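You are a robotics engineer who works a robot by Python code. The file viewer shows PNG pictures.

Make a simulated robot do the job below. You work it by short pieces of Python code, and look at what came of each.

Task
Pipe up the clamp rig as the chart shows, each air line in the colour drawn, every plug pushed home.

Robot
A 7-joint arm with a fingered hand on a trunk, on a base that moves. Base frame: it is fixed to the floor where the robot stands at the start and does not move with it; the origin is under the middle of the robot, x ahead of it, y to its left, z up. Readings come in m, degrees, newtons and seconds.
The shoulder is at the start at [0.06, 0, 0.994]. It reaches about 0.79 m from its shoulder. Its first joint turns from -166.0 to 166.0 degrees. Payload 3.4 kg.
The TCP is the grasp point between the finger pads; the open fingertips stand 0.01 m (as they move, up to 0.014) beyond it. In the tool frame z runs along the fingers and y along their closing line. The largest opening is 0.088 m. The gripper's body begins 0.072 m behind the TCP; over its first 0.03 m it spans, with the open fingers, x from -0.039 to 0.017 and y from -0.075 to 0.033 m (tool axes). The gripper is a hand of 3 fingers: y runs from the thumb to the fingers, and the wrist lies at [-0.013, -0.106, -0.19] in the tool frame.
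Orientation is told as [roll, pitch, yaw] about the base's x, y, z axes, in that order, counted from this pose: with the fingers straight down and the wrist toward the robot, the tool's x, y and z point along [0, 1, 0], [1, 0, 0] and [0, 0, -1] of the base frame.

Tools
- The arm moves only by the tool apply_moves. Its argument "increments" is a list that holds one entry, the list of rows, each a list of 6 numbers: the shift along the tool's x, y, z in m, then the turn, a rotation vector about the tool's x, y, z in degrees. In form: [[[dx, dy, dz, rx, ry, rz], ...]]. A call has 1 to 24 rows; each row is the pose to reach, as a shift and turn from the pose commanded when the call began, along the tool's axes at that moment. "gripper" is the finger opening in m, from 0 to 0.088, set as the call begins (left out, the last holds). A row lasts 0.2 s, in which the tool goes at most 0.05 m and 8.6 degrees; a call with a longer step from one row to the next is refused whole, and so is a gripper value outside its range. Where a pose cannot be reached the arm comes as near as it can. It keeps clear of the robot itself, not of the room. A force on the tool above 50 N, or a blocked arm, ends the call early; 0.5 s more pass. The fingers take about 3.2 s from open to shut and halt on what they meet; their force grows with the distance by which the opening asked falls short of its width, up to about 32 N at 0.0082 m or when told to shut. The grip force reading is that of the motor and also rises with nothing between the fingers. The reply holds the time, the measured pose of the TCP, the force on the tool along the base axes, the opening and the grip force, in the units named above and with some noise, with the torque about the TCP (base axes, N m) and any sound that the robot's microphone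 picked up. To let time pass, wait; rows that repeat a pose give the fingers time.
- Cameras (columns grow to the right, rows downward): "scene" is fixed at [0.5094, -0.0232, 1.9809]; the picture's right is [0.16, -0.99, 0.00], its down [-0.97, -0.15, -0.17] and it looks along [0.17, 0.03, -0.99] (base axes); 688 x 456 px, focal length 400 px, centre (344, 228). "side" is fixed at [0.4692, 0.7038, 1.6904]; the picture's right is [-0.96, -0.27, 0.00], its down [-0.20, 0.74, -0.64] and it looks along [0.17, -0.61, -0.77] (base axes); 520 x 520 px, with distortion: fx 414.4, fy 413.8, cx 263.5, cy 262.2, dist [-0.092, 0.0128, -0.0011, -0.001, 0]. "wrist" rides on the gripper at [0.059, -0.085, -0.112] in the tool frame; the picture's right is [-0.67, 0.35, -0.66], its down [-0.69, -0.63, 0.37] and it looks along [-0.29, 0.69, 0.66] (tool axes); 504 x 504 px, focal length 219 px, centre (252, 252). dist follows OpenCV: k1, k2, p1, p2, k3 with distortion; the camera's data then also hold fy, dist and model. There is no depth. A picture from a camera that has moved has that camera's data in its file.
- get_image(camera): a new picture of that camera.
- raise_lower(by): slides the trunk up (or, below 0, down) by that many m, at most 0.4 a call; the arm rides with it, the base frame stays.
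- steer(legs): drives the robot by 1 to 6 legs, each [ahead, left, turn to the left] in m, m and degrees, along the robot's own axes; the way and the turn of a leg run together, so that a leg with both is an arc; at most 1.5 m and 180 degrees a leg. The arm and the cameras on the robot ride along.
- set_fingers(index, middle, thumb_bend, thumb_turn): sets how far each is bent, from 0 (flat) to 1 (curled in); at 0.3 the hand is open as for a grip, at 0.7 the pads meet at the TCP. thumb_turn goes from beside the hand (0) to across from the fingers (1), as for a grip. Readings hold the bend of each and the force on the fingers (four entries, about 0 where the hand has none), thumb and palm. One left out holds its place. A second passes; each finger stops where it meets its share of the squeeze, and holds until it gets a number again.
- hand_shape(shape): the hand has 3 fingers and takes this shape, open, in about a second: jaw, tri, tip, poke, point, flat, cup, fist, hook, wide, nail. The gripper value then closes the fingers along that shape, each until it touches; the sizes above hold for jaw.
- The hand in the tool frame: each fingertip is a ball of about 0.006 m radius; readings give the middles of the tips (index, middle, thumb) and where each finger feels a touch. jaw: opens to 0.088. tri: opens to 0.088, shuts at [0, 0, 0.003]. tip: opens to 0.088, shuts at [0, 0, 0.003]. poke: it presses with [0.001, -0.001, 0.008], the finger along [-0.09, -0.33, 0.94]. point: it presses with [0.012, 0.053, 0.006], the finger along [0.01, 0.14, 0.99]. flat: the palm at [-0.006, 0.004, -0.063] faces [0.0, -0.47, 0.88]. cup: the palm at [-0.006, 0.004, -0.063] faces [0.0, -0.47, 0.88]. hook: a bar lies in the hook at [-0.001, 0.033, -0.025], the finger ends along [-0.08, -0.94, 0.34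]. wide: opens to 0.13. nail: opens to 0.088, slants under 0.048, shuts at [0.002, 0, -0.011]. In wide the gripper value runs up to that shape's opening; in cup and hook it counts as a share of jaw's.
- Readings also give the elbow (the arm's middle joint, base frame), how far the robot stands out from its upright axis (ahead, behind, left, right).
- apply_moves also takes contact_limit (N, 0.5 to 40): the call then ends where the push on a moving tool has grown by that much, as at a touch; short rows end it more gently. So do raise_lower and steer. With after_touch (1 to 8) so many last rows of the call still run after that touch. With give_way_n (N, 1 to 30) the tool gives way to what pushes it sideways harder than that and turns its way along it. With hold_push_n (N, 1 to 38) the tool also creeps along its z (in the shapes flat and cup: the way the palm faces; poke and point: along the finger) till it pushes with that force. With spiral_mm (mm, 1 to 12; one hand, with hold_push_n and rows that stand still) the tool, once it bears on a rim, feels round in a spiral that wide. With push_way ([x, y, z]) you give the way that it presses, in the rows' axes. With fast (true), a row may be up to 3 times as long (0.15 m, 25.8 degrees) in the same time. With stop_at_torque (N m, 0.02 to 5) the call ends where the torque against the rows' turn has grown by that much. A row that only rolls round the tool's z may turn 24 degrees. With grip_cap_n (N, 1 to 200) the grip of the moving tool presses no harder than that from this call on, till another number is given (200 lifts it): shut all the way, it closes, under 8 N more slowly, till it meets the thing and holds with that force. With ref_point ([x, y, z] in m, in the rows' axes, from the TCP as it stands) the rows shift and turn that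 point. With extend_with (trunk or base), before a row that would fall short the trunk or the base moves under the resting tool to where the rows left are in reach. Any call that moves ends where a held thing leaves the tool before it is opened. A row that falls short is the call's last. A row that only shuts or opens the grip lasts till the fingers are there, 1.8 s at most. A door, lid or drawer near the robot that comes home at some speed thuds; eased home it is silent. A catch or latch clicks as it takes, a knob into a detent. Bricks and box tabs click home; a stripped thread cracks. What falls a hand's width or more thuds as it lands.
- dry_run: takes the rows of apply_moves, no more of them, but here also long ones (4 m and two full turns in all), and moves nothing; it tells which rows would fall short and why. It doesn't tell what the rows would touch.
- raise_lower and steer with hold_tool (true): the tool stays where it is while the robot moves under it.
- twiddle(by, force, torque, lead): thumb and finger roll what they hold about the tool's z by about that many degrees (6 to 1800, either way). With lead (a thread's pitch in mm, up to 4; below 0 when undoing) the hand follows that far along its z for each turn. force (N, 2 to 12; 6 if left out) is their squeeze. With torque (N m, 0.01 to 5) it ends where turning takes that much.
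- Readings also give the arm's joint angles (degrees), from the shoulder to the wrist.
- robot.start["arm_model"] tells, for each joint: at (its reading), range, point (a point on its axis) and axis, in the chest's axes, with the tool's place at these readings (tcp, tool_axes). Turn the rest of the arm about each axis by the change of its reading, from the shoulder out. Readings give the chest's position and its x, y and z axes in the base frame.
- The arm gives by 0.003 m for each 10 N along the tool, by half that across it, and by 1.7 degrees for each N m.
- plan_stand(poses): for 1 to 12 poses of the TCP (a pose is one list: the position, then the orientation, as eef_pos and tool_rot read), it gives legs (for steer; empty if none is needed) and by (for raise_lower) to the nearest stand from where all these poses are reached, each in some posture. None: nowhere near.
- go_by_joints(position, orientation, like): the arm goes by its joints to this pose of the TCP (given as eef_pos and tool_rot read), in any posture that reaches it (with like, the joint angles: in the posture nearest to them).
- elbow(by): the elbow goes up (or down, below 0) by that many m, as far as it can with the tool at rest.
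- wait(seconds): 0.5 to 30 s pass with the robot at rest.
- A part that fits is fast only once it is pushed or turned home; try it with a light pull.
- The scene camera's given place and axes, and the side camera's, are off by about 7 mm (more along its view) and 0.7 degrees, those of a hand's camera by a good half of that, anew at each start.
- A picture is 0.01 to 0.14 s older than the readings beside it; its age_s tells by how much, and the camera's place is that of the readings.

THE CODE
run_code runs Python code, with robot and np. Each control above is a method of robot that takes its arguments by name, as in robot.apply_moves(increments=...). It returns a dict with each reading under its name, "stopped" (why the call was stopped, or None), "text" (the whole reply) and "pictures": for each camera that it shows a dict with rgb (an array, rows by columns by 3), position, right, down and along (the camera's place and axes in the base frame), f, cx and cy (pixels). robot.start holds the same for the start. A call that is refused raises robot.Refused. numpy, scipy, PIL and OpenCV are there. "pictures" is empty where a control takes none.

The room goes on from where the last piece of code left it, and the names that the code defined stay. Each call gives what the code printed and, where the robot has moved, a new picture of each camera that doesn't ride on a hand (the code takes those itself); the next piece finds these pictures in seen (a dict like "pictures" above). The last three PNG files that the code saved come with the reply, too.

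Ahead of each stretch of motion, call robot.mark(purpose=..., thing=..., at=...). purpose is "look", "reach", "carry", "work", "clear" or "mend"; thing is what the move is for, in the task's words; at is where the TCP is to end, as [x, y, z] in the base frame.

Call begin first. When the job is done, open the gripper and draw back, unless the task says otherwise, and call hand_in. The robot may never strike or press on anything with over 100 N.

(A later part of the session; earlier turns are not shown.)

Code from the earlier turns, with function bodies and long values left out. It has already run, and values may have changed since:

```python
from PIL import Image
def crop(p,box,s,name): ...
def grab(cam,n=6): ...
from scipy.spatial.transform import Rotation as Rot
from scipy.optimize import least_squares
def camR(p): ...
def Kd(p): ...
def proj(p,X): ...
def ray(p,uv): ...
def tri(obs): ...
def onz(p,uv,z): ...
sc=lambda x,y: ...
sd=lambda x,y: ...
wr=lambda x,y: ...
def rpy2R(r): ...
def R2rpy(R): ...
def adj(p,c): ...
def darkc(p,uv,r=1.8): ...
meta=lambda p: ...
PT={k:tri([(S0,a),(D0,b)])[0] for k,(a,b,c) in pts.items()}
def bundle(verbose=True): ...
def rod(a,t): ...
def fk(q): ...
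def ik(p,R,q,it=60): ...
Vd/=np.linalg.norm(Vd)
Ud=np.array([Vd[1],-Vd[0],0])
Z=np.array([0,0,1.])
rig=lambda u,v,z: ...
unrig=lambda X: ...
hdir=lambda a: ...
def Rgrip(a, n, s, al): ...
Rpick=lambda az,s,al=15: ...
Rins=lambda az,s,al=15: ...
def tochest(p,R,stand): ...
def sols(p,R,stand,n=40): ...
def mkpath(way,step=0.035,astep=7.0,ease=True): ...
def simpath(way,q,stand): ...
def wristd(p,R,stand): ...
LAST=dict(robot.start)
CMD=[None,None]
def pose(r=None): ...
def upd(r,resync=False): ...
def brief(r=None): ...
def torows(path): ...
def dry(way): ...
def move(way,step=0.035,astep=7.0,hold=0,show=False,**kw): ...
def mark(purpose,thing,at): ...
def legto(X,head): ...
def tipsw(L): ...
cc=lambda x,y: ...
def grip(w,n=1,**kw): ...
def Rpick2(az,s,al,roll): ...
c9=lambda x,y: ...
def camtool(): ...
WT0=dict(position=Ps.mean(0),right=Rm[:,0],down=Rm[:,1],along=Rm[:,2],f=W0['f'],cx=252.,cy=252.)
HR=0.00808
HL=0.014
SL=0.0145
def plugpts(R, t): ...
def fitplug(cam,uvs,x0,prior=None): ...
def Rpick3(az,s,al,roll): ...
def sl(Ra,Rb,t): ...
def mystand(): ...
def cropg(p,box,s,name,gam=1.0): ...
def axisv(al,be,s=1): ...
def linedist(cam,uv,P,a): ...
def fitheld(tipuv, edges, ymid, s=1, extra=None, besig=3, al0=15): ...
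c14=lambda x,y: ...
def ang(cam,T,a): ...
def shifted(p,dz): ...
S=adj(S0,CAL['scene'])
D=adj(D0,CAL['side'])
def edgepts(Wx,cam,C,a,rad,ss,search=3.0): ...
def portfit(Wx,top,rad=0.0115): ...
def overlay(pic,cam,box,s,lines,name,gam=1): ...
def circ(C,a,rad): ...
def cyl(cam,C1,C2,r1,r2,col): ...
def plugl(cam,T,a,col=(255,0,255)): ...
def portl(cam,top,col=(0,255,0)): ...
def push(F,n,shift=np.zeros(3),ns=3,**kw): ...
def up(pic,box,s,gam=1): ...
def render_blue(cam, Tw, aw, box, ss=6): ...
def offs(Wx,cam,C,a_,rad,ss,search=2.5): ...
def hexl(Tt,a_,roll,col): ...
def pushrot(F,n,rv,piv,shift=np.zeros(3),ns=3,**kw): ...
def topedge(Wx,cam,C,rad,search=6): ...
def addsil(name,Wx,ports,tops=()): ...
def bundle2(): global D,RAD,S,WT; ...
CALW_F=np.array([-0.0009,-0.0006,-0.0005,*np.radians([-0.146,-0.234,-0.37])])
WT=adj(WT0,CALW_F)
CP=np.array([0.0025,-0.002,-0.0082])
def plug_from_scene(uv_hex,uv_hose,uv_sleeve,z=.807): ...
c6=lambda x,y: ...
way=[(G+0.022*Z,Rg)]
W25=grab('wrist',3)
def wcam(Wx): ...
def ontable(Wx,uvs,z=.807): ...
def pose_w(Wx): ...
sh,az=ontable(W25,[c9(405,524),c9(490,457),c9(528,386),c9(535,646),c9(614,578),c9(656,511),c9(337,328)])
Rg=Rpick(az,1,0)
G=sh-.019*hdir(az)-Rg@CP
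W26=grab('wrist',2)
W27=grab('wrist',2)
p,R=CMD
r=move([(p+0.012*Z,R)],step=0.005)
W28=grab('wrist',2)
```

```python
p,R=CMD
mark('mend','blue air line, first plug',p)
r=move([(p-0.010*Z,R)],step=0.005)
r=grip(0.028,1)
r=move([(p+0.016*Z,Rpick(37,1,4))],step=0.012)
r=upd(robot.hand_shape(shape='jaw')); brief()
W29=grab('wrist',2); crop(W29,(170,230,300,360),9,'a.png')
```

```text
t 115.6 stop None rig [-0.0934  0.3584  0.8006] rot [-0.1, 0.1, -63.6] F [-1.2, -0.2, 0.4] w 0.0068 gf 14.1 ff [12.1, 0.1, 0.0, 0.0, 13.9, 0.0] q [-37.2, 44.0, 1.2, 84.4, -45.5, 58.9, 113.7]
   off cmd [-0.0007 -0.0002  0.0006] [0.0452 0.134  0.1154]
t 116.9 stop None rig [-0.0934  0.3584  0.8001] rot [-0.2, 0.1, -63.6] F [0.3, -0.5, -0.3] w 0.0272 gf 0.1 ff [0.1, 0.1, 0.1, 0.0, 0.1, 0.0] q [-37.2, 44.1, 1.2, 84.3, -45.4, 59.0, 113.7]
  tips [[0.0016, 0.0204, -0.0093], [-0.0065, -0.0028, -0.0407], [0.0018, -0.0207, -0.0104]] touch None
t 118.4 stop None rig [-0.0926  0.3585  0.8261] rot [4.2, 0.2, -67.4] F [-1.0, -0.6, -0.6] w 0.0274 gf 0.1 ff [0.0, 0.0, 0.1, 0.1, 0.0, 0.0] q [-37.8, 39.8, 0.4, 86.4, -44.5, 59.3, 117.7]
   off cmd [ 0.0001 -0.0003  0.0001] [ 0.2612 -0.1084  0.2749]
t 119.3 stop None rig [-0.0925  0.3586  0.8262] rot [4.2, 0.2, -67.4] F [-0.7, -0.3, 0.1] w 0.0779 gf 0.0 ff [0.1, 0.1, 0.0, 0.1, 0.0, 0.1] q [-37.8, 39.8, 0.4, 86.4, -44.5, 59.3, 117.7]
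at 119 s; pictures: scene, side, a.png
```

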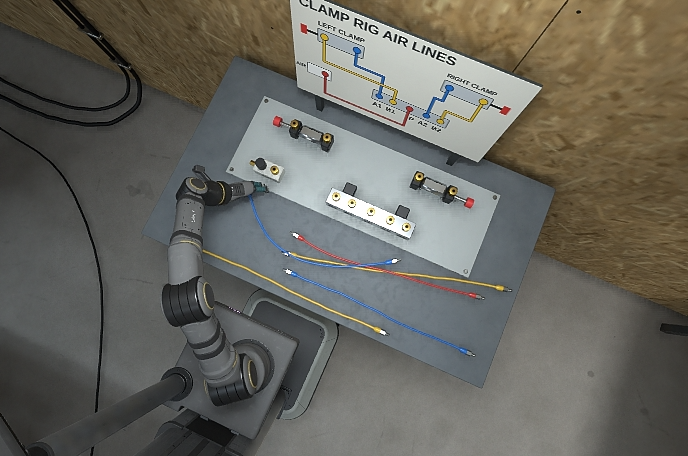

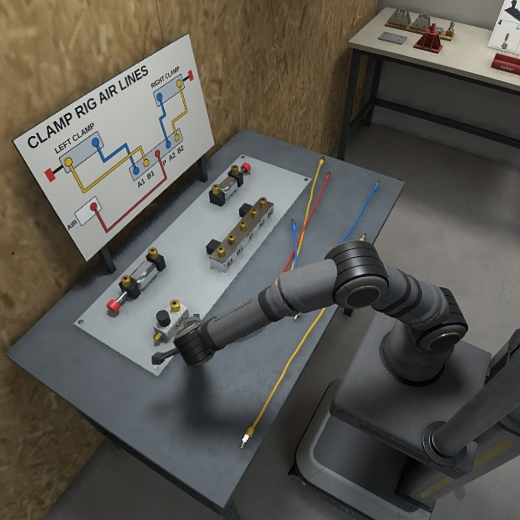

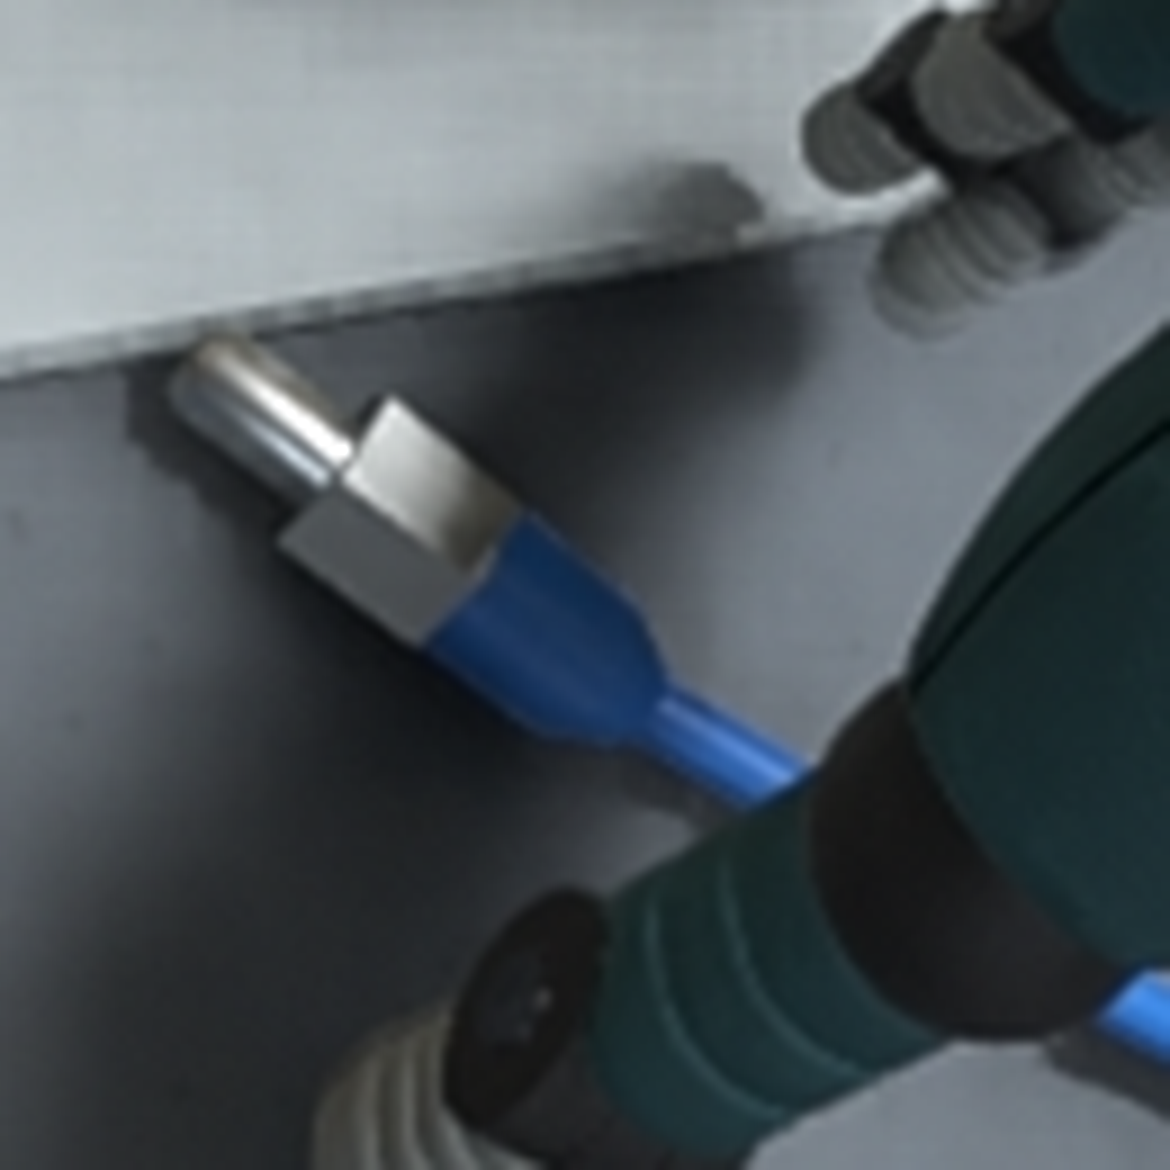

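```python
sh,az=ontable(W29,[c9(276,545),c9(341,476),c9(388,396),c9(416,650),c9(481,582),c9(526,510),c9(192,361)])
CJ=np.array([0.0,-0.001,0.0035])
Rg=Rpick2(az,1,1,0.5); G=sh-.0205*hdir(az)-Rg@CJ; G[2]=0.8125
CMD[0]=pose_w(W29)
mark('reach','blue air line, first plug',G)
r=move([(G+.010*Z,Rg)],step=0.002,gripper=0.024,hold=5)
r=move([(G,Rg)],step=0.005)
r=push(3,5); print(r['fingertips'])
W30=grab('wrist',2); crop(W30,(170,230,300,360),9,'a.png')
```

```text
shoulder [0.7704 0.313  0.8069] axis [ 0.9138  0.4061 -0.0056] eul [-179.4884    0.3232   23.9604] rms 0.92344847075151
rig [-0.0745  0.3729  0.8069] az 38.63560827907529
t 121.5 stop None rig [-0.089   0.3596  0.8217] rot [1.0, -0.3, -66.1] F [-0.1, -0.2, -0.2] w 0.0255 gf 0.1 ff [0.1, 0.0, 0.1, 0.0, 0.0, 0.0] q [-37.5, 42.4, 0.9, 82.9, -44.1, 61.8, 114.0]
   off cmd [ 0.001   0.0001 -0.0008] [ 0.1828  0.0811 -0.0604]
t 122.8 stop None rig [-0.0899  0.3583  0.8119] rot [1.0, -0.3, -66.1] F [0.6, 0.1, 0.9] w 0.0248 gf 0.0 ff [0.0, 0.1, 0.0, 0.0, 0.0, 0.0] q [-37.7, 43.5, 0.6, 83.1, -44.4, 60.8, 114.9]
   off cmd [-0.0002 -0.001  -0.0006] [ 0.1828  0.0811 -0.0604]
t 124.3 stop None rig [-0.0901  0.3606  0.8104] rot [1.0, -0.2, -66.1] F [0.3, 0.6, 5.4] w 0.0229 gf 0.1 ff [0.1, 0.1, 0.0, 0.0, 4.7, 0.1] q [-37.7, 43.8, 0.6, 82.9, -44.4, 60.6, 115.0]
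  meanF [-0.14, 0.0, 1.99] touch [None, None, [0.0027, -0.0205, 0.0099]] | []
[[0.0052, 0.0177, 0.0031], [-0.0091, 0.0174, 0.0027], [-0.0001, -0.0188, 0.0029]]
at 124 s; pictures: scene, side, a.png
```

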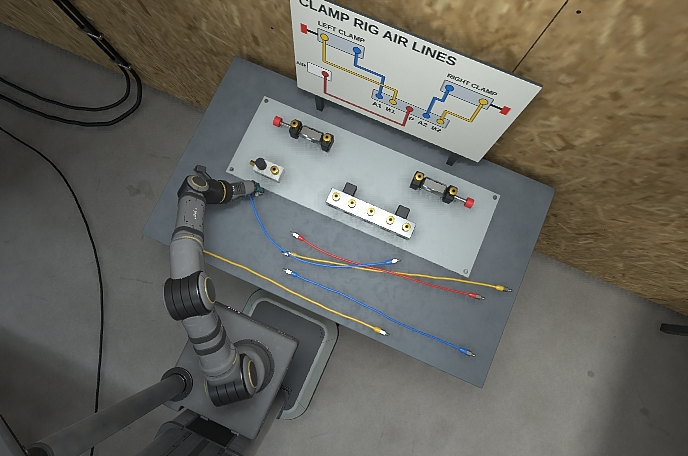

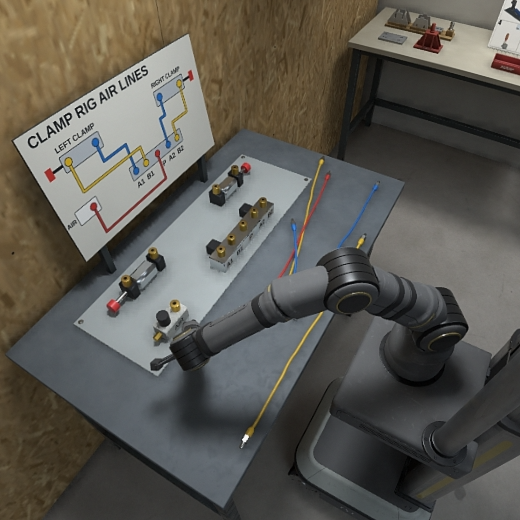

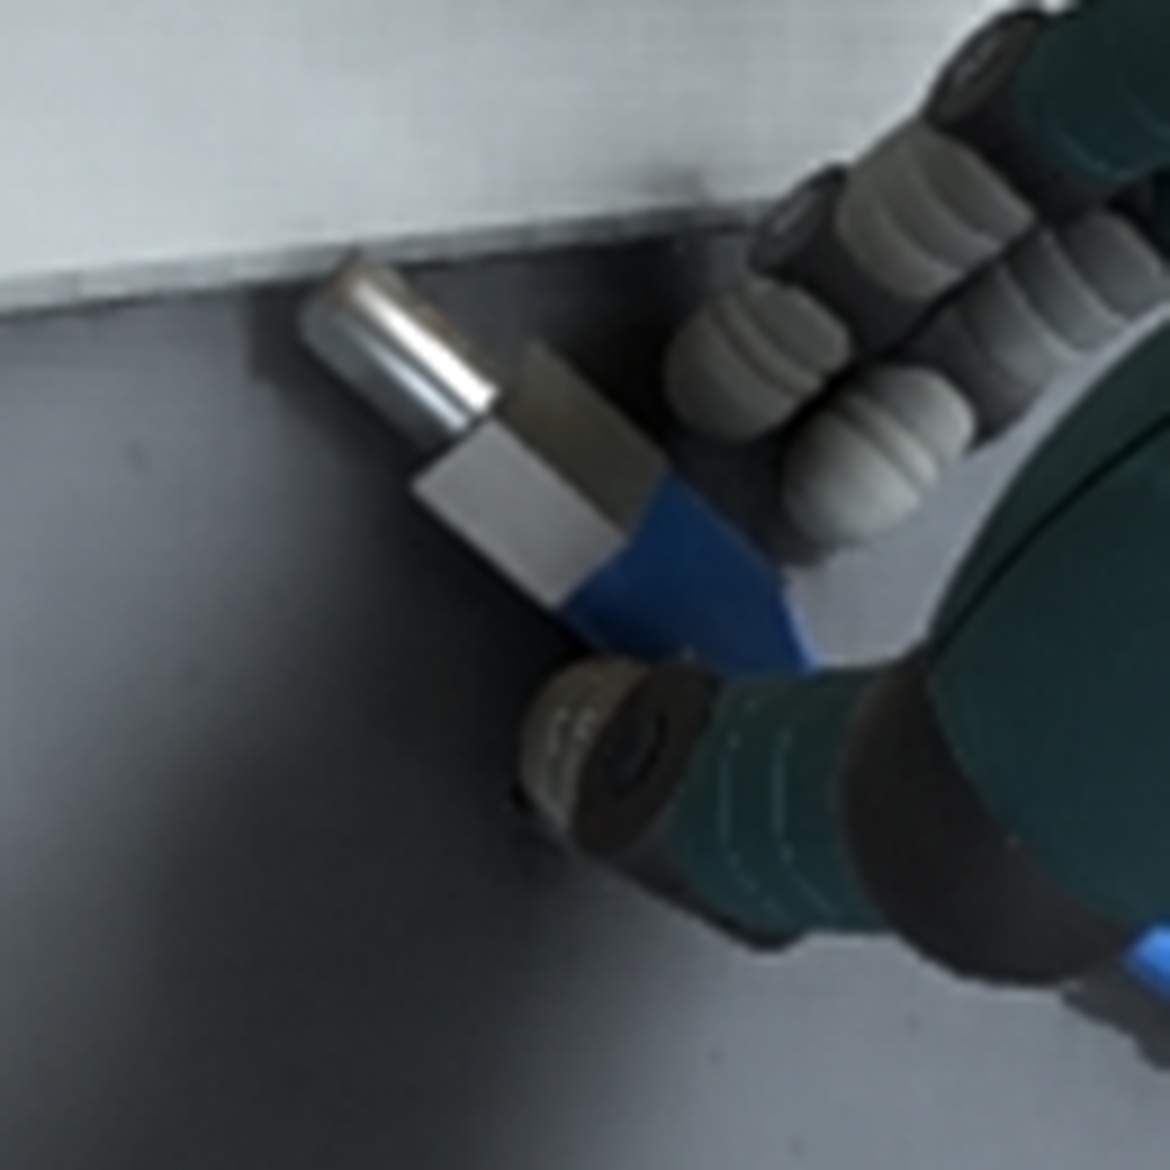

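```python
p,R=CMD; piv=p+R@np.array([0,-.019,.01]); dR=R@rod(np.array([1.,0,0]),np.radians(2.0))@R.T
print('finger side dz',(dR@R)[2,1]*.036)
path=[(piv+dR@(p-piv),dR@R)]*3
r=upd(robot.apply_moves(increments=[torows(path)],gripper=0.0,grip_cap_n=10)); CMD[:]=path[-1]; brief(); print(r['fingertips'],r.get('touch'))
r=upd(robot.wait(seconds=0.5)); brief(); print(r['fingertips'],r.get('touch'))
W31=grab('wrist',2); crop(W31,(170,230,300,360),9,'a.png')
```

```text
finger side dz -0.0009421787933236283
t 125.4 stop None rig [-0.0885  0.3598  0.8102] rot [1.0, 1.5, -66.0] F [1.4, 0.4, 3.8] w 0.0109 gf 9.8 ff [8.8, 2.6, 0.0, 0.0, 8.7, 0.1] q [-36.5, 43.6, 1.2, 82.8, -43.2, 60.0, 113.6]
[[0.0054, 0.0095, 0.0027], [-0.0094, 0.01, 0.0035], [-0.0003, -0.0111, 0.0015]] [[0.0067, 0.0081, 0.0053], [-0.0077, 0.006, 0.0018], [0.0, -0.0076, 0.0027]]
t 126.0 stop None rig [-0.0885  0.3599  0.8102] rot [1.1, 1.5, -66.0] F [0.4, 0.2, 3.1] w 0.0101 gf 9.5 ff [8.8, 2.8, 0.0, 0.0, 9.2, 0.0] q [-36.5, 43.5, 1.3, 82.8, -43.2, 60.0, 113.6]
[[0.0054, 0.0095, 0.0027], [-0.0094, 0.01, 0.0035], [-0.0003, -0.0111, 0.0015]] [[0.0043, 0.0084, 0.0053], [-0.0067, 0.0058, 0.0016], [0.0, -0.0078, 0.0031]]
at 126 s; pictures: scene, side, a.png
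```

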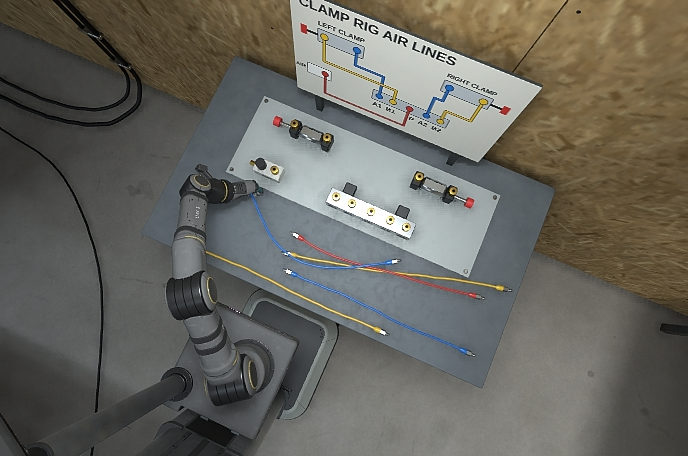

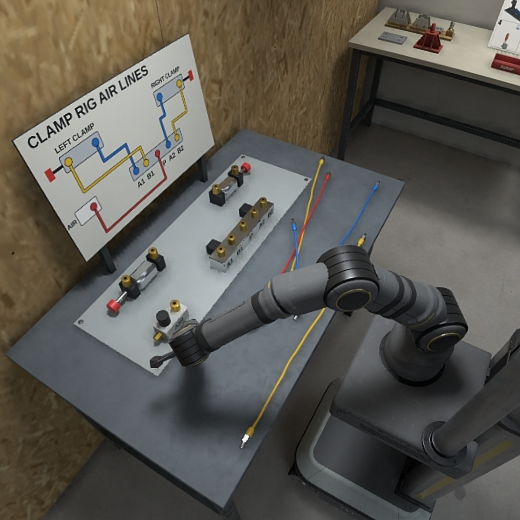

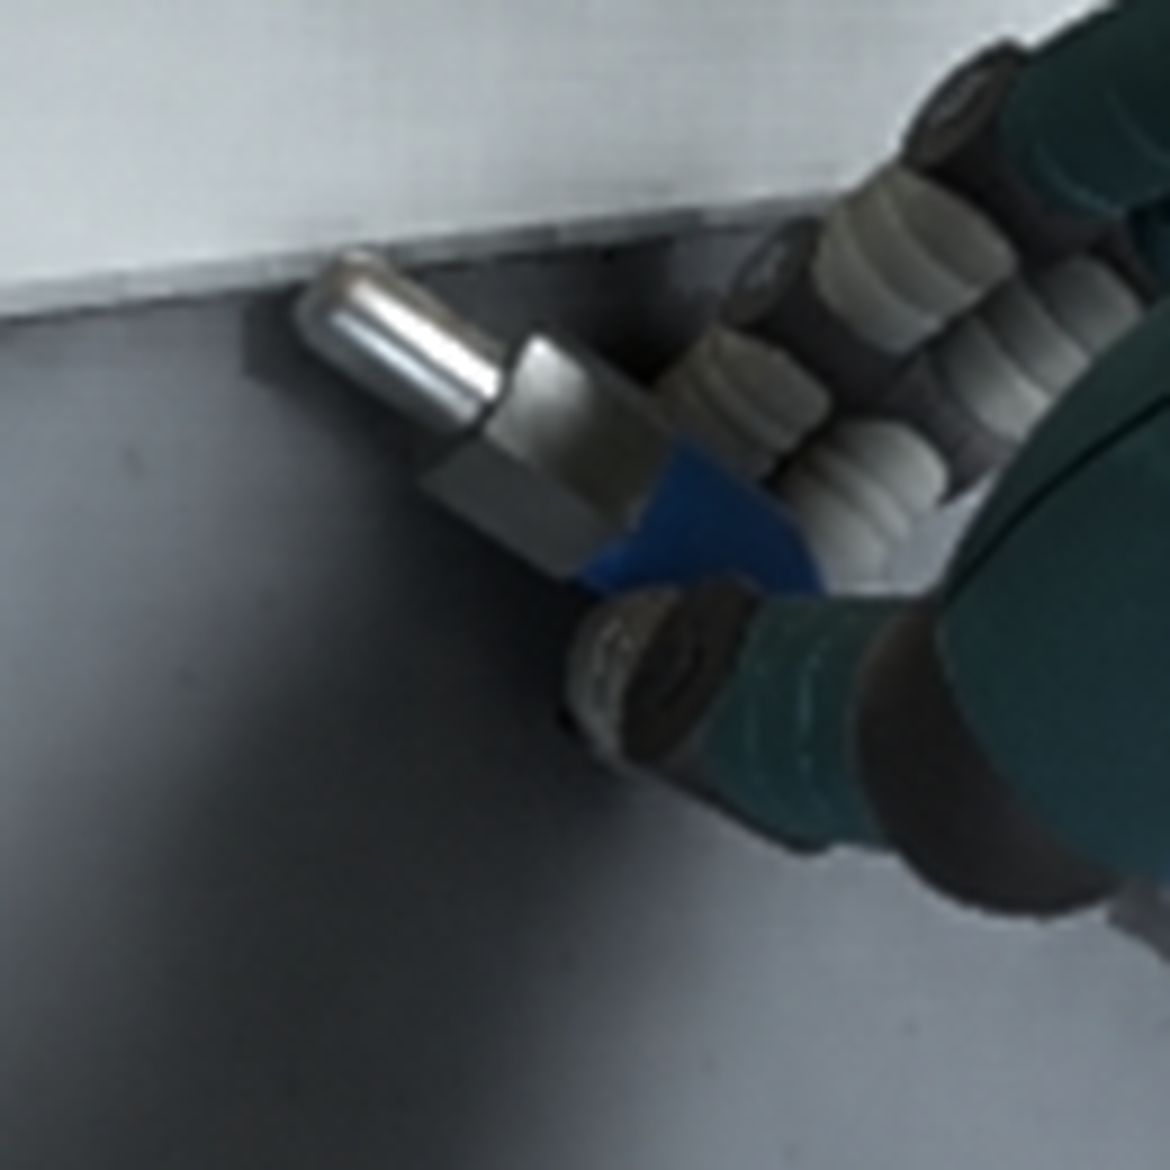

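```python
p,R=CMD
mark('carry','blue air line, first plug',PT['Li']+0.04*Z)
r=move([(p+0.012*Z,R)],step=0.005); print(r['fingertips'],r.get('touch'))
W32=grab('wrist',2); crop(W32,(170,230,300,360),9,'a.png')
if LAST['finger forces'][4]>2:
    r=move([(p+0.024*Z,R)],step=0.004,grip_cap_n=20); print(r['fingertips'],r.get('touch'))
    W33=grab('wrist',2); crop(W33,(170,230,300,360),9,'b.png')
```

```text
t 127.4 stop None rig [-0.0897  0.3597  0.8196] rot [0.9, 1.6, -66.1] F [-0.4, 0.7, 0.2] w 0.0098 gf 10.0 ff [5.8, 2.9, 0.0, 0.0, 8.5, 0.1] q [-36.3, 42.3, 1.4, 82.8, -42.6, 61.0, 112.5]
   off cmd [ 0.     -0.0007 -0.0021] [ 0.051   0.1324 -0.0926]
[[0.0054, 0.0095, 0.0027], [-0.0094, 0.01, 0.0035], [-0.0003, -0.0111, 0.0015]] [[0.0033, 0.0067, 0.0019], [-0.0072, 0.0062, 0.0022], [-0.0003, -0.0075, 0.0037]]
t 128.7 stop None rig [-0.0883  0.3597  0.8296] rot [0.9, 1.6, -66.1] F [-0.2, 0.0, -0.3] w 0.0071 gf 19.8 ff [11.4, 5.0, 0.0, 0.0, 17.8, 0.0] q [-36.2, 41.1, 1.6, 82.6, -42.1, 62.1, 111.4]
   off cmd [ 0.0013 -0.001  -0.0041] [ 0.051   0.1324 -0.0926]
[[0.0061, 0.0098, 0.0026], [-0.0102, 0.0086, 0.0035], [0.0002, -0.0098, 0.002]] [[0.005, 0.0062, 0.0023], [-0.0085, 0.0065, 0.001], [0.0001, -0.0072, 0.0021]]
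at 129 s; pictures: scene, side, a.png, b.png
```

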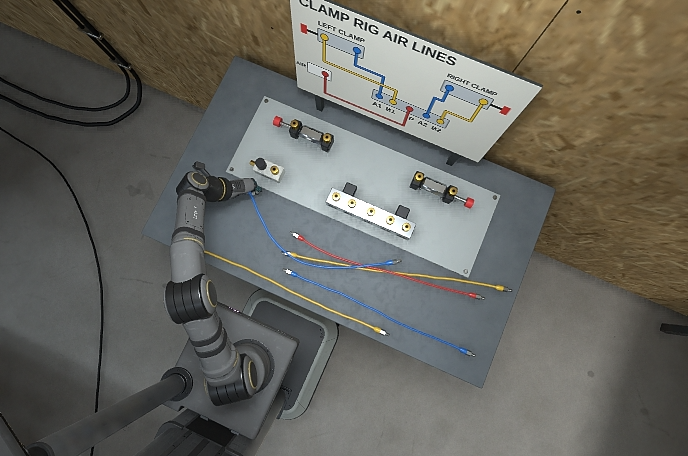

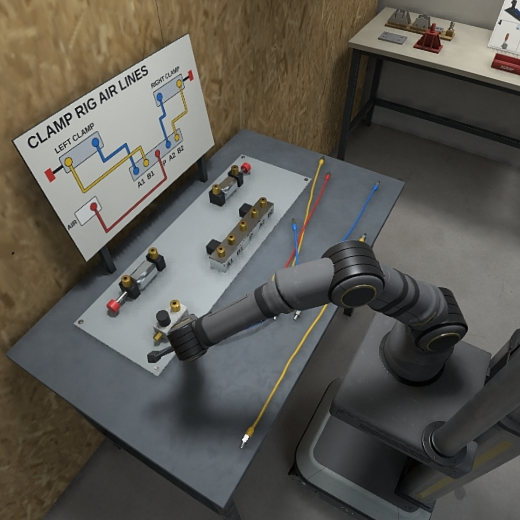

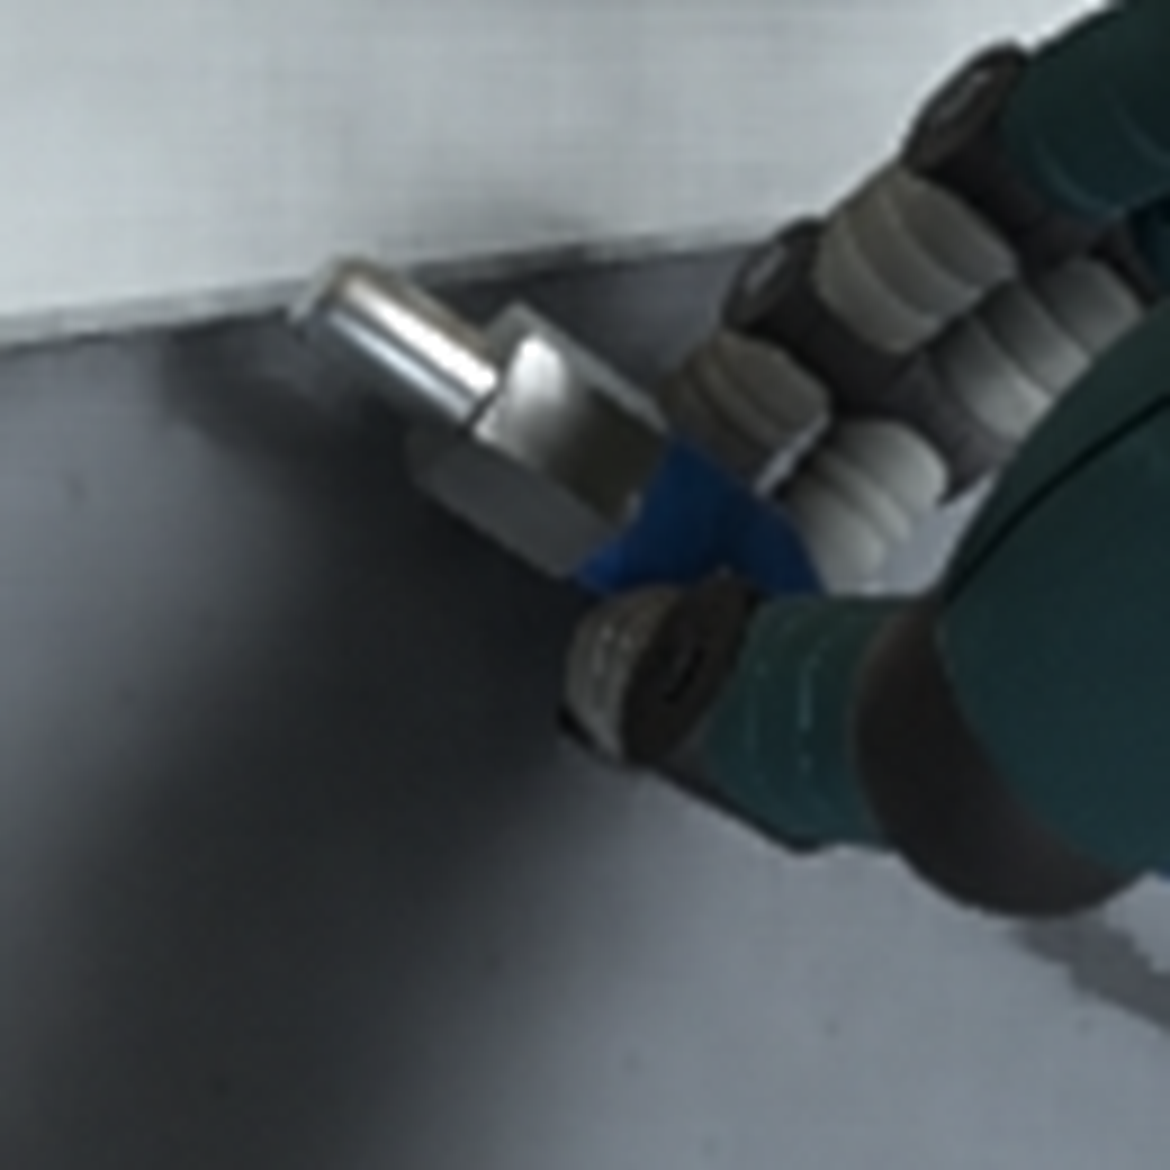

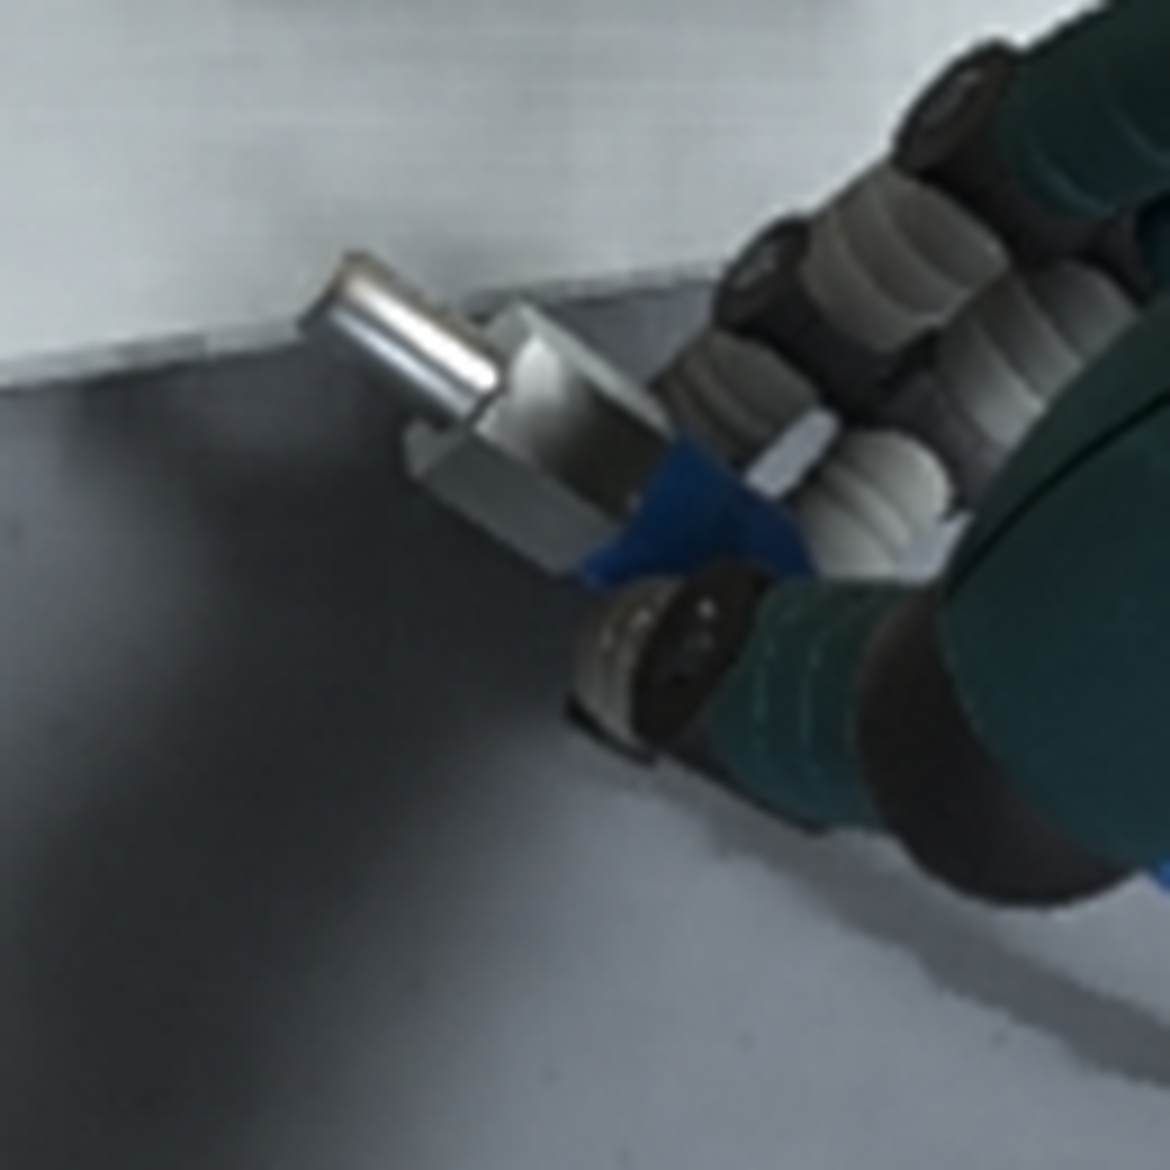

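```python
VIEWS=[[c9(551,436),c9(637,358),c9(680,283),c9(695,560),c9(779,484),c9(816,408),c9(452,222)],
[c9(464,458),c9(521,374),c9(567,302),c9(626,562),c9(682,477),c9(724,404),c9(357,277)],
[c9(412,488),c9(494,414),c9(537,342),c9(551,611),c9(630,539),c9(671,469),c9(325,287)],
[c9(499,464),c9(593,389),c9(632,305),c9(644,594),c9(733,521),c9(769,441),c9(412,243)],
[c9(412,478),c9(474,428),c9(531,335),c9(566,582),c9(628,527),c9(677,437),c9(325,285)]]
def f(x):
    global HL,SL
    HL,SL=x[:2]; r=[]
    for i,uv in enumerate(VIEWS):
        y=x[2+6*i:8+6*i]; r.append((proj(WT,plugpts(Rot.from_rotvec(y[3:]).as_matrix(),y[:3]))-np.array(uv)).ravel())
    return np.concatenate(r)
s_=least_squares(f,np.r_[.014,.0145,np.tile([.02,0,-.005,0,0,0],5)],x_scale=.01); print(HL,SL,np.sqrt(np.mean(s_.fun**2)))
for i in range(5):
    y=s_.x[2+6*i:8+6*i]; Rp=Rot.from_rotvec(y[3:]).as_matrix(); print(y[:3],'at x=0',y[:3]-Rp[:,0]*y[0]/Rp[0,0],'al',np.degrees(np.arctan2(Rp[2,0],Rp[0,0])),'be',np.degrees(np.arcsin(Rp[1,0])))
```

```text
0.013986465532347721 0.013930971456758813 0.2050410228256659
[ 0.0193  0.0005 -0.0086] at x=0 [ 0.      0.0007 -0.0093] al 2.1580681048414565 be -0.517811087554847
[0.0195 0.0026 0.0032] at x=0 [ 0.      0.0024 -0.0028] al 17.05060050006596 be 0.43219301498676627
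[ 0.0208 -0.0013  0.0052] at x=0 [ 0.     -0.0021  0.004 ] al 3.2187093075730253 be 2.2479026502396224
[ 0.021  -0.0034 -0.0077] at x=0 [ 0.     -0.0033 -0.0074] al -0.7572862356000827 be -0.22287704092370453
[0.0208 0.0018 0.0063] at x=0 [0.     0.0034 0.0037] al 7.28574946406985 be -4.519483927872674
at 129 s; pictures: none, as the robot has not moved
```

```python
HL=SL=0.014
CALW_F[:3]+=[0.00014,-0.00052,-0.0025]; WT=adj(WT0,CALW_F)
def heldfit(uvs,y0=-0.0005):
    Rp,t=fitplug(WT,uvs,np.array([.02,0,.003,0,0,0.]),lambda R,t:np.array([((t-R[:,0]*t[0]/R[0,0])[1]-y0)/.0004]))
    a_=Rp[:,0]; print('tip',t+SL*a_,'at x=0',t-a_*t[0]/a_[0],'al',np.degrees(np.arctan2(a_[2],a_[0])),'be',np.degrees(np.arcsin(a_[1]))); return t+SL*a_,a_
T,a=heldfit(VIEWS[4])
def Rheld(az,a_):
    n=np.array([0,0,1.]); n=n-a_*(n@a_); n/=np.linalg.norm(n)
    return np.stack([-Z,hdir(az),np.cross(-Z,hdir(az))],1)@np.stack([a_,n,np.cross(a_,n)],1).T
CAMB=np.array([WT0['position']+i*.011*WT0['right']+j*.011*WT0['down']-k*WT0['along'] for i in(-1,1) for j in(-1,1) for k in(0.002,.028)])
a=axisv(3,-7); T=np.array([0,-.0005,.0015])+.0362*a
Ri_=Rheld(-45,a); top=rig(.145,.209,.8755)
print('camera low at home',unrig(top-.014*Z-Ri_@T+CAMB@Ri_.T).min(0),'wrist',unrig(top-.014*Z+Ri_@(np.array([-.013,-.106,-.19])-T)))
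CMD[0]=pose()[0]; Ra=CMD[1]; Gi=top+0.012*Z-Ri_@T
way=[(rig(-0.095,0.345,0.92),sl(Ra,Ri_,.15)),(rig(-0.03,0.25,0.99),sl(Ra,Ri_,.55)),(Gi+0.035*Z-0.025*Ud,Ri_),(Gi,Ri_)]
d=dry(way); print(d['text'])
print(simpath([tuple(CMD)]+way,np.array(LAST['joint angles']),mystand())[3].round()[::2])
if d['text'].startswith('every'):
    mark('carry','blue air line, first plug',Gi)
    r=move(way,step=0.028,astep=6.5); print(r['fingertips'],r.get('touch'))
    W34=grab('wrist',4); cropg(W34,(170,230,300,360),9,'a.png',.6); crop(W34,(0,0,504,504),2,'b.png')
```

```text
shoulder [ 0.0223 -0.001   0.0025] axis [ 0.9856 -0.0438  0.1635] eul [-18.1368  -9.4128  -2.5432] rms 0.975022522613726
tip [ 0.0361 -0.0016  0.0048] at x=0 [ 0.      0.     -0.0012] al 9.421960851603867 be -2.508952687048843
camera low at home [-0.024   0.2219  0.8109] wrist [-0.0654  0.2691  0.9077]
every row is in reach
fingertips at the last pose, as now bent (base frame): [[0.95, 0.103, 0.92], [0.948, 0.101, 0.936], [0.932, 0.093, 0.924]]
[[ -38.   37.    1.   82.  -45.   68.  106.]
 [ -41.   33.    1.   82.  -52.   74.   96.]
 [ -41.   30.   -1.   85.  -60.   74.   86.]
 [ -40.   28.   -4.   89.  -70.   70.   79.]
 [ -40.   27.   -7.   94.  -81.   64.   75.]
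 [ -39.   28.  -10.   97.  -94.   58.   74.]
 [ -37.   32.  -13.   97. -108.   53.   75.]
 [ -35.   39.  -17.   94. -124.   48.   78.]
 [ -31.   48.  -20.   85. -141.   43.   83.]]
t 133.6 stop None rig [0.1432 0.2083 0.9248] rot [-86.8, -7.2, 29.9] F [-0.4, -0.2, -0.1] w 0.0072 gf 20.4 ff [11.7, 4.4, 0.1, 0.0, 17.4, 0.0] q [-27.2, 57.5, -18.6, 74.8, -141.5, 42.4, 83.6]
   off cmd [-0.0016 -0.0017  0.001 ] [ 0.2718 -0.0743 -0.0341]
[[0.0061, 0.0098, 0.0026], [-0.0102, 0.0086, 0.0035], [0.0002, -0.0098, 0.002]] [[0.0055, 0.0065, 0.0035], [-0.0075, 0.0064, 0.0024], [-0.0003, -0.0071, 0.003]]
at 134 s; pictures: scene, side, a.png, b.png
```

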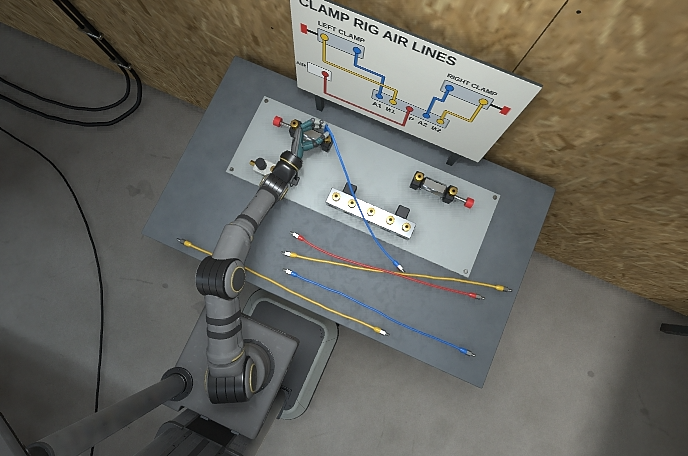

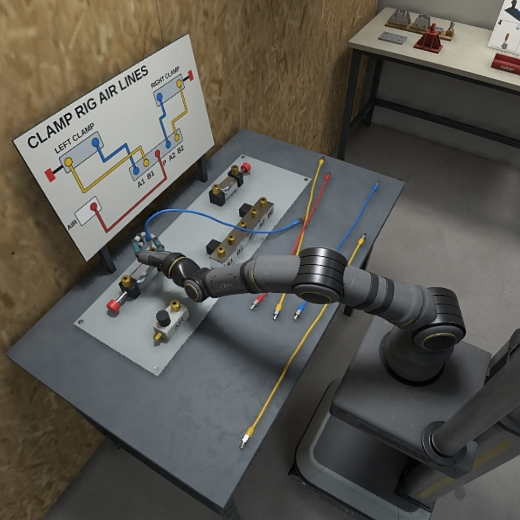

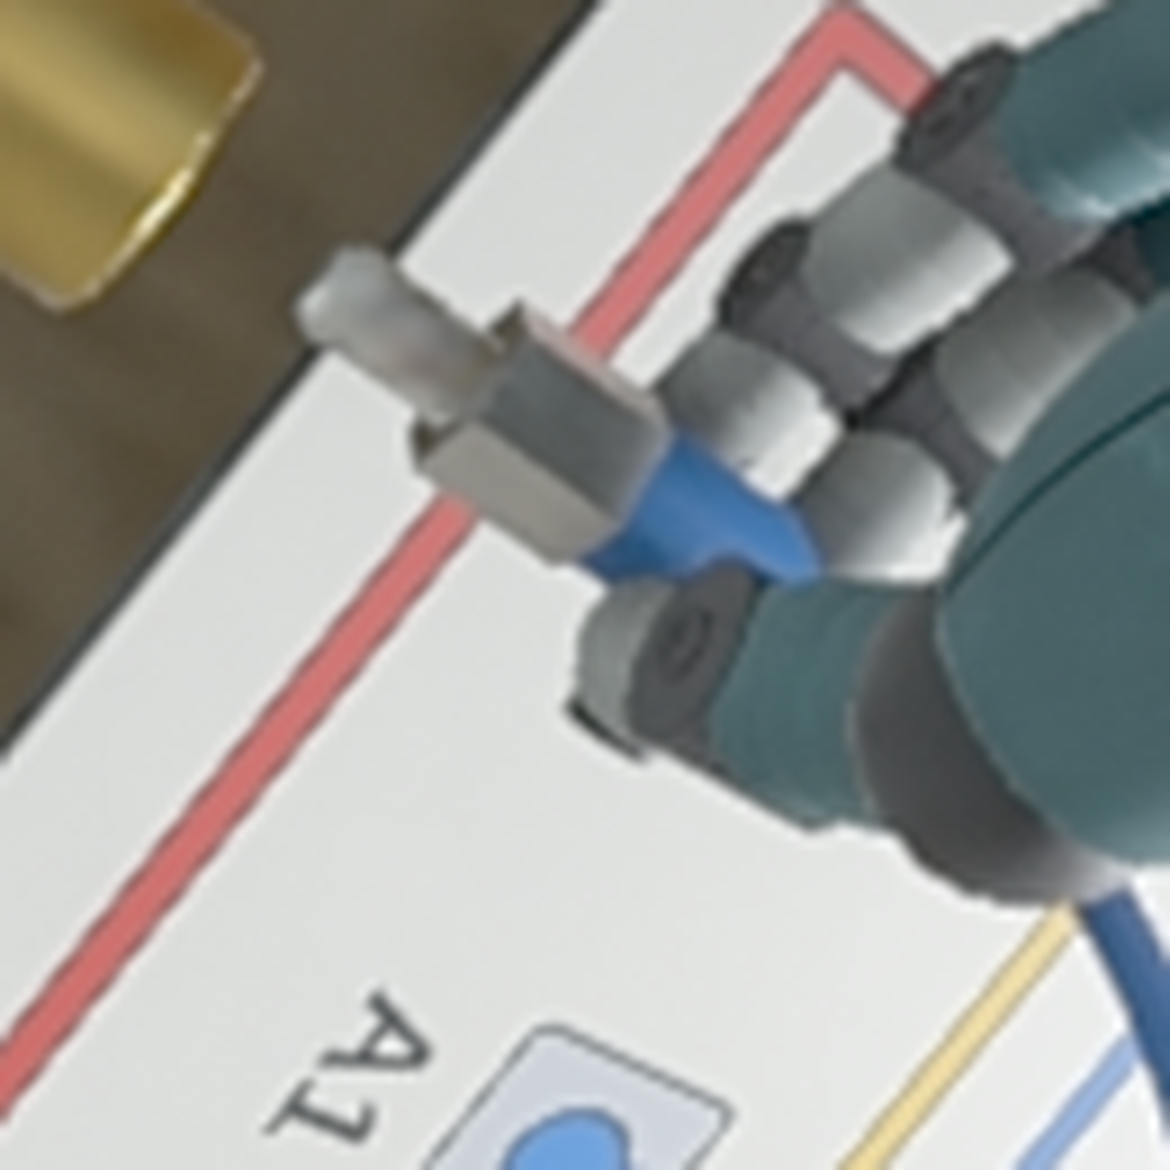

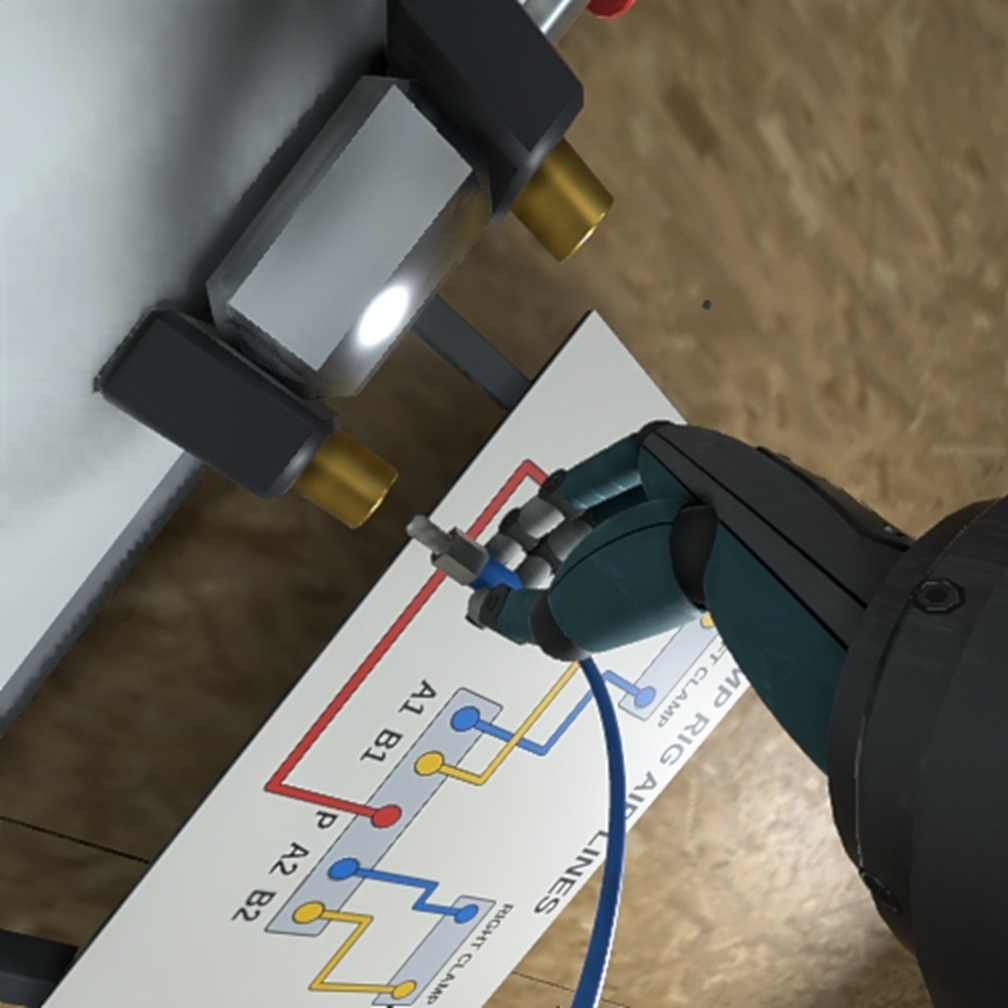

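```python
def fithex(front,rear,tip,x0=None,prior=True,y0=-0.0005,z0=0.0025):
    P=[];U=[]
    for s_,dct in((0,front),(-HL,rear)):
        for ang_,uv in dct.items(): P.append([s_,-HR*np.cos(np.radians(ang_)),-HR*np.sin(np.radians(ang_))]); U.append(uv)
    if tip is not None: P.append([SL,0,0]); U.append(tip)
    P=np.array(P);U=np.array(U)
    def f(x):
        Rp=Rot.from_rotvec(x[3:]).as_matrix(); c=x[:3]-Rp[:,0]*x[0]/Rp[0,0]
        return np.r_[((proj(WT,P@Rp.T+x[:3])-U)/.3).ravel(),(c[1]-y0)/.0005*prior,(c[2]-z0)/.001*prior]
    s_=least_squares(f,np.array([.02,0,.003,0,0,0.]),x_scale=[.001]*3+[.02]*3); x=s_.x; Rp=Rot.from_rotvec(x[3:]).as_matrix(); a_=Rp[:,0]; t=x[:3]
    print('tip',t+SL*a_,'at x=0',t-a_*t[0]/a_[0],'al',np.degrees(np.arctan2(a_[2],a_[0])).round(1),'be',np.degrees(np.arcsin(a_[1])).round(1),'rms',np.sqrt(np.mean(s_.fun**2)).round(2)); return t+SL*a_,a_
fr={-60:c9(410,432),0:c9(416,467),60:c9(478,419),120:c9(532,335),180:c9(522,300)}; re={0:c9(555,565),60:c9(625,524),120:c9(677,437)}
fithex(fr,re,c9(330,283),prior=False); T,a=fithex(fr,re,c9(330,283))
def portfit(Wx,top,rad=0.01135,s0=4.5):
    cam=wcam(Wx); C=top.copy()
    for it in range(3):
        E=edgepts(Wx,cam,C,Z,rad,np.linspace(-.017,-.003,8),s0 if it==0 else 1.5); A={1:[],-1:[]}
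        for uv,sg,g in E: v=ray(cam,uv)[1]; A[sg].append(np.arctan2(v@Vd,v@Ud))
        a1,a2=np.median(A[1]),np.median(A[-1]); az=(a1+a2)/2; h=abs(a1-a2)/2
        d=rad/np.sin(h); C=cam['position']+d*hdir(np.degrees(az)); C[2]=top[2]
    return np.degrees(az),h,unrig(cam['position']),C,(np.std(A[1])*219,np.std(A[-1])*219)
def toolw(Wx):
    # tool pose consistent with this picture's camera data
    R=camR(Wx)@camR(WT0).T; return Wx['position']-R@WT0['position'],R
def twoport(Wx,k1,k2,t1,t2):
    a1,h1,c,C1,e1=portfit(Wx,t1); a2,h2,c,C2,e2=portfit(Wx,t2); d=unrig(PT[k2])-unrig(PT[k1])
    v1,v2=[np.array([np.cos(np.radians(x)),np.sin(np.radians(x))]) for x in(a1,a2)]; l=np.linalg.solve(np.stack([-v1,v2],1),d[:2]); X=c[:2]+l[0]*v1
    print(k1,'by pair',X,'by width',unrig(C1),k2,unrig(C2),'dia',2*l[0]*np.sin(h1),2*l[1]*np.sin(h2),np.round(e1+e2,2)); return rig(X[0],X[1],t1[2])
X=twoport(W34,'Li','Lo',top,top+.1056*Vd)
p,R=toolw(W34); print('tip',unrig(p+R@T),'axis',(R@a)@np.stack([Ud,Vd,Z],1))
S34=grab('scene',5); D34=grab('side',5); off=PT['Li']-X
Image.fromarray(np.hstack([overlay(D34,D,(130,218,170,258),18,plugl(D,p+R@T+off,R@a)+portl(D,PT['Li']),None),overlay(S34,S,(308,108,348,148),18,plugl(S,p+R@T+off,R@a)+portl(S,PT['Li']),None)])).save('a.png')
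```

```text
tip [0.035  0.0014 0.008 ] at x=0 [0.     0.0054 0.0063] al 2.8 be -6.4 rms 0.91
tip [ 0.0363 -0.0009  0.0047] at x=0 [0.     0.0021 0.0021] al 4.1 be -4.7 rms 1.95
Li by pair [0.1451 0.2092] by width [0.1435 0.2095 0.8755] Lo [0.1456 0.3148 0.8755] dia 0.022959683149815953 0.02266253273716539 [0.51 0.05 0.04 0.05]
tip [0.1484 0.2096 0.8889] axis [ 0.0413  0.0165 -0.999 ]
at 134 s; pictures: a.png
```

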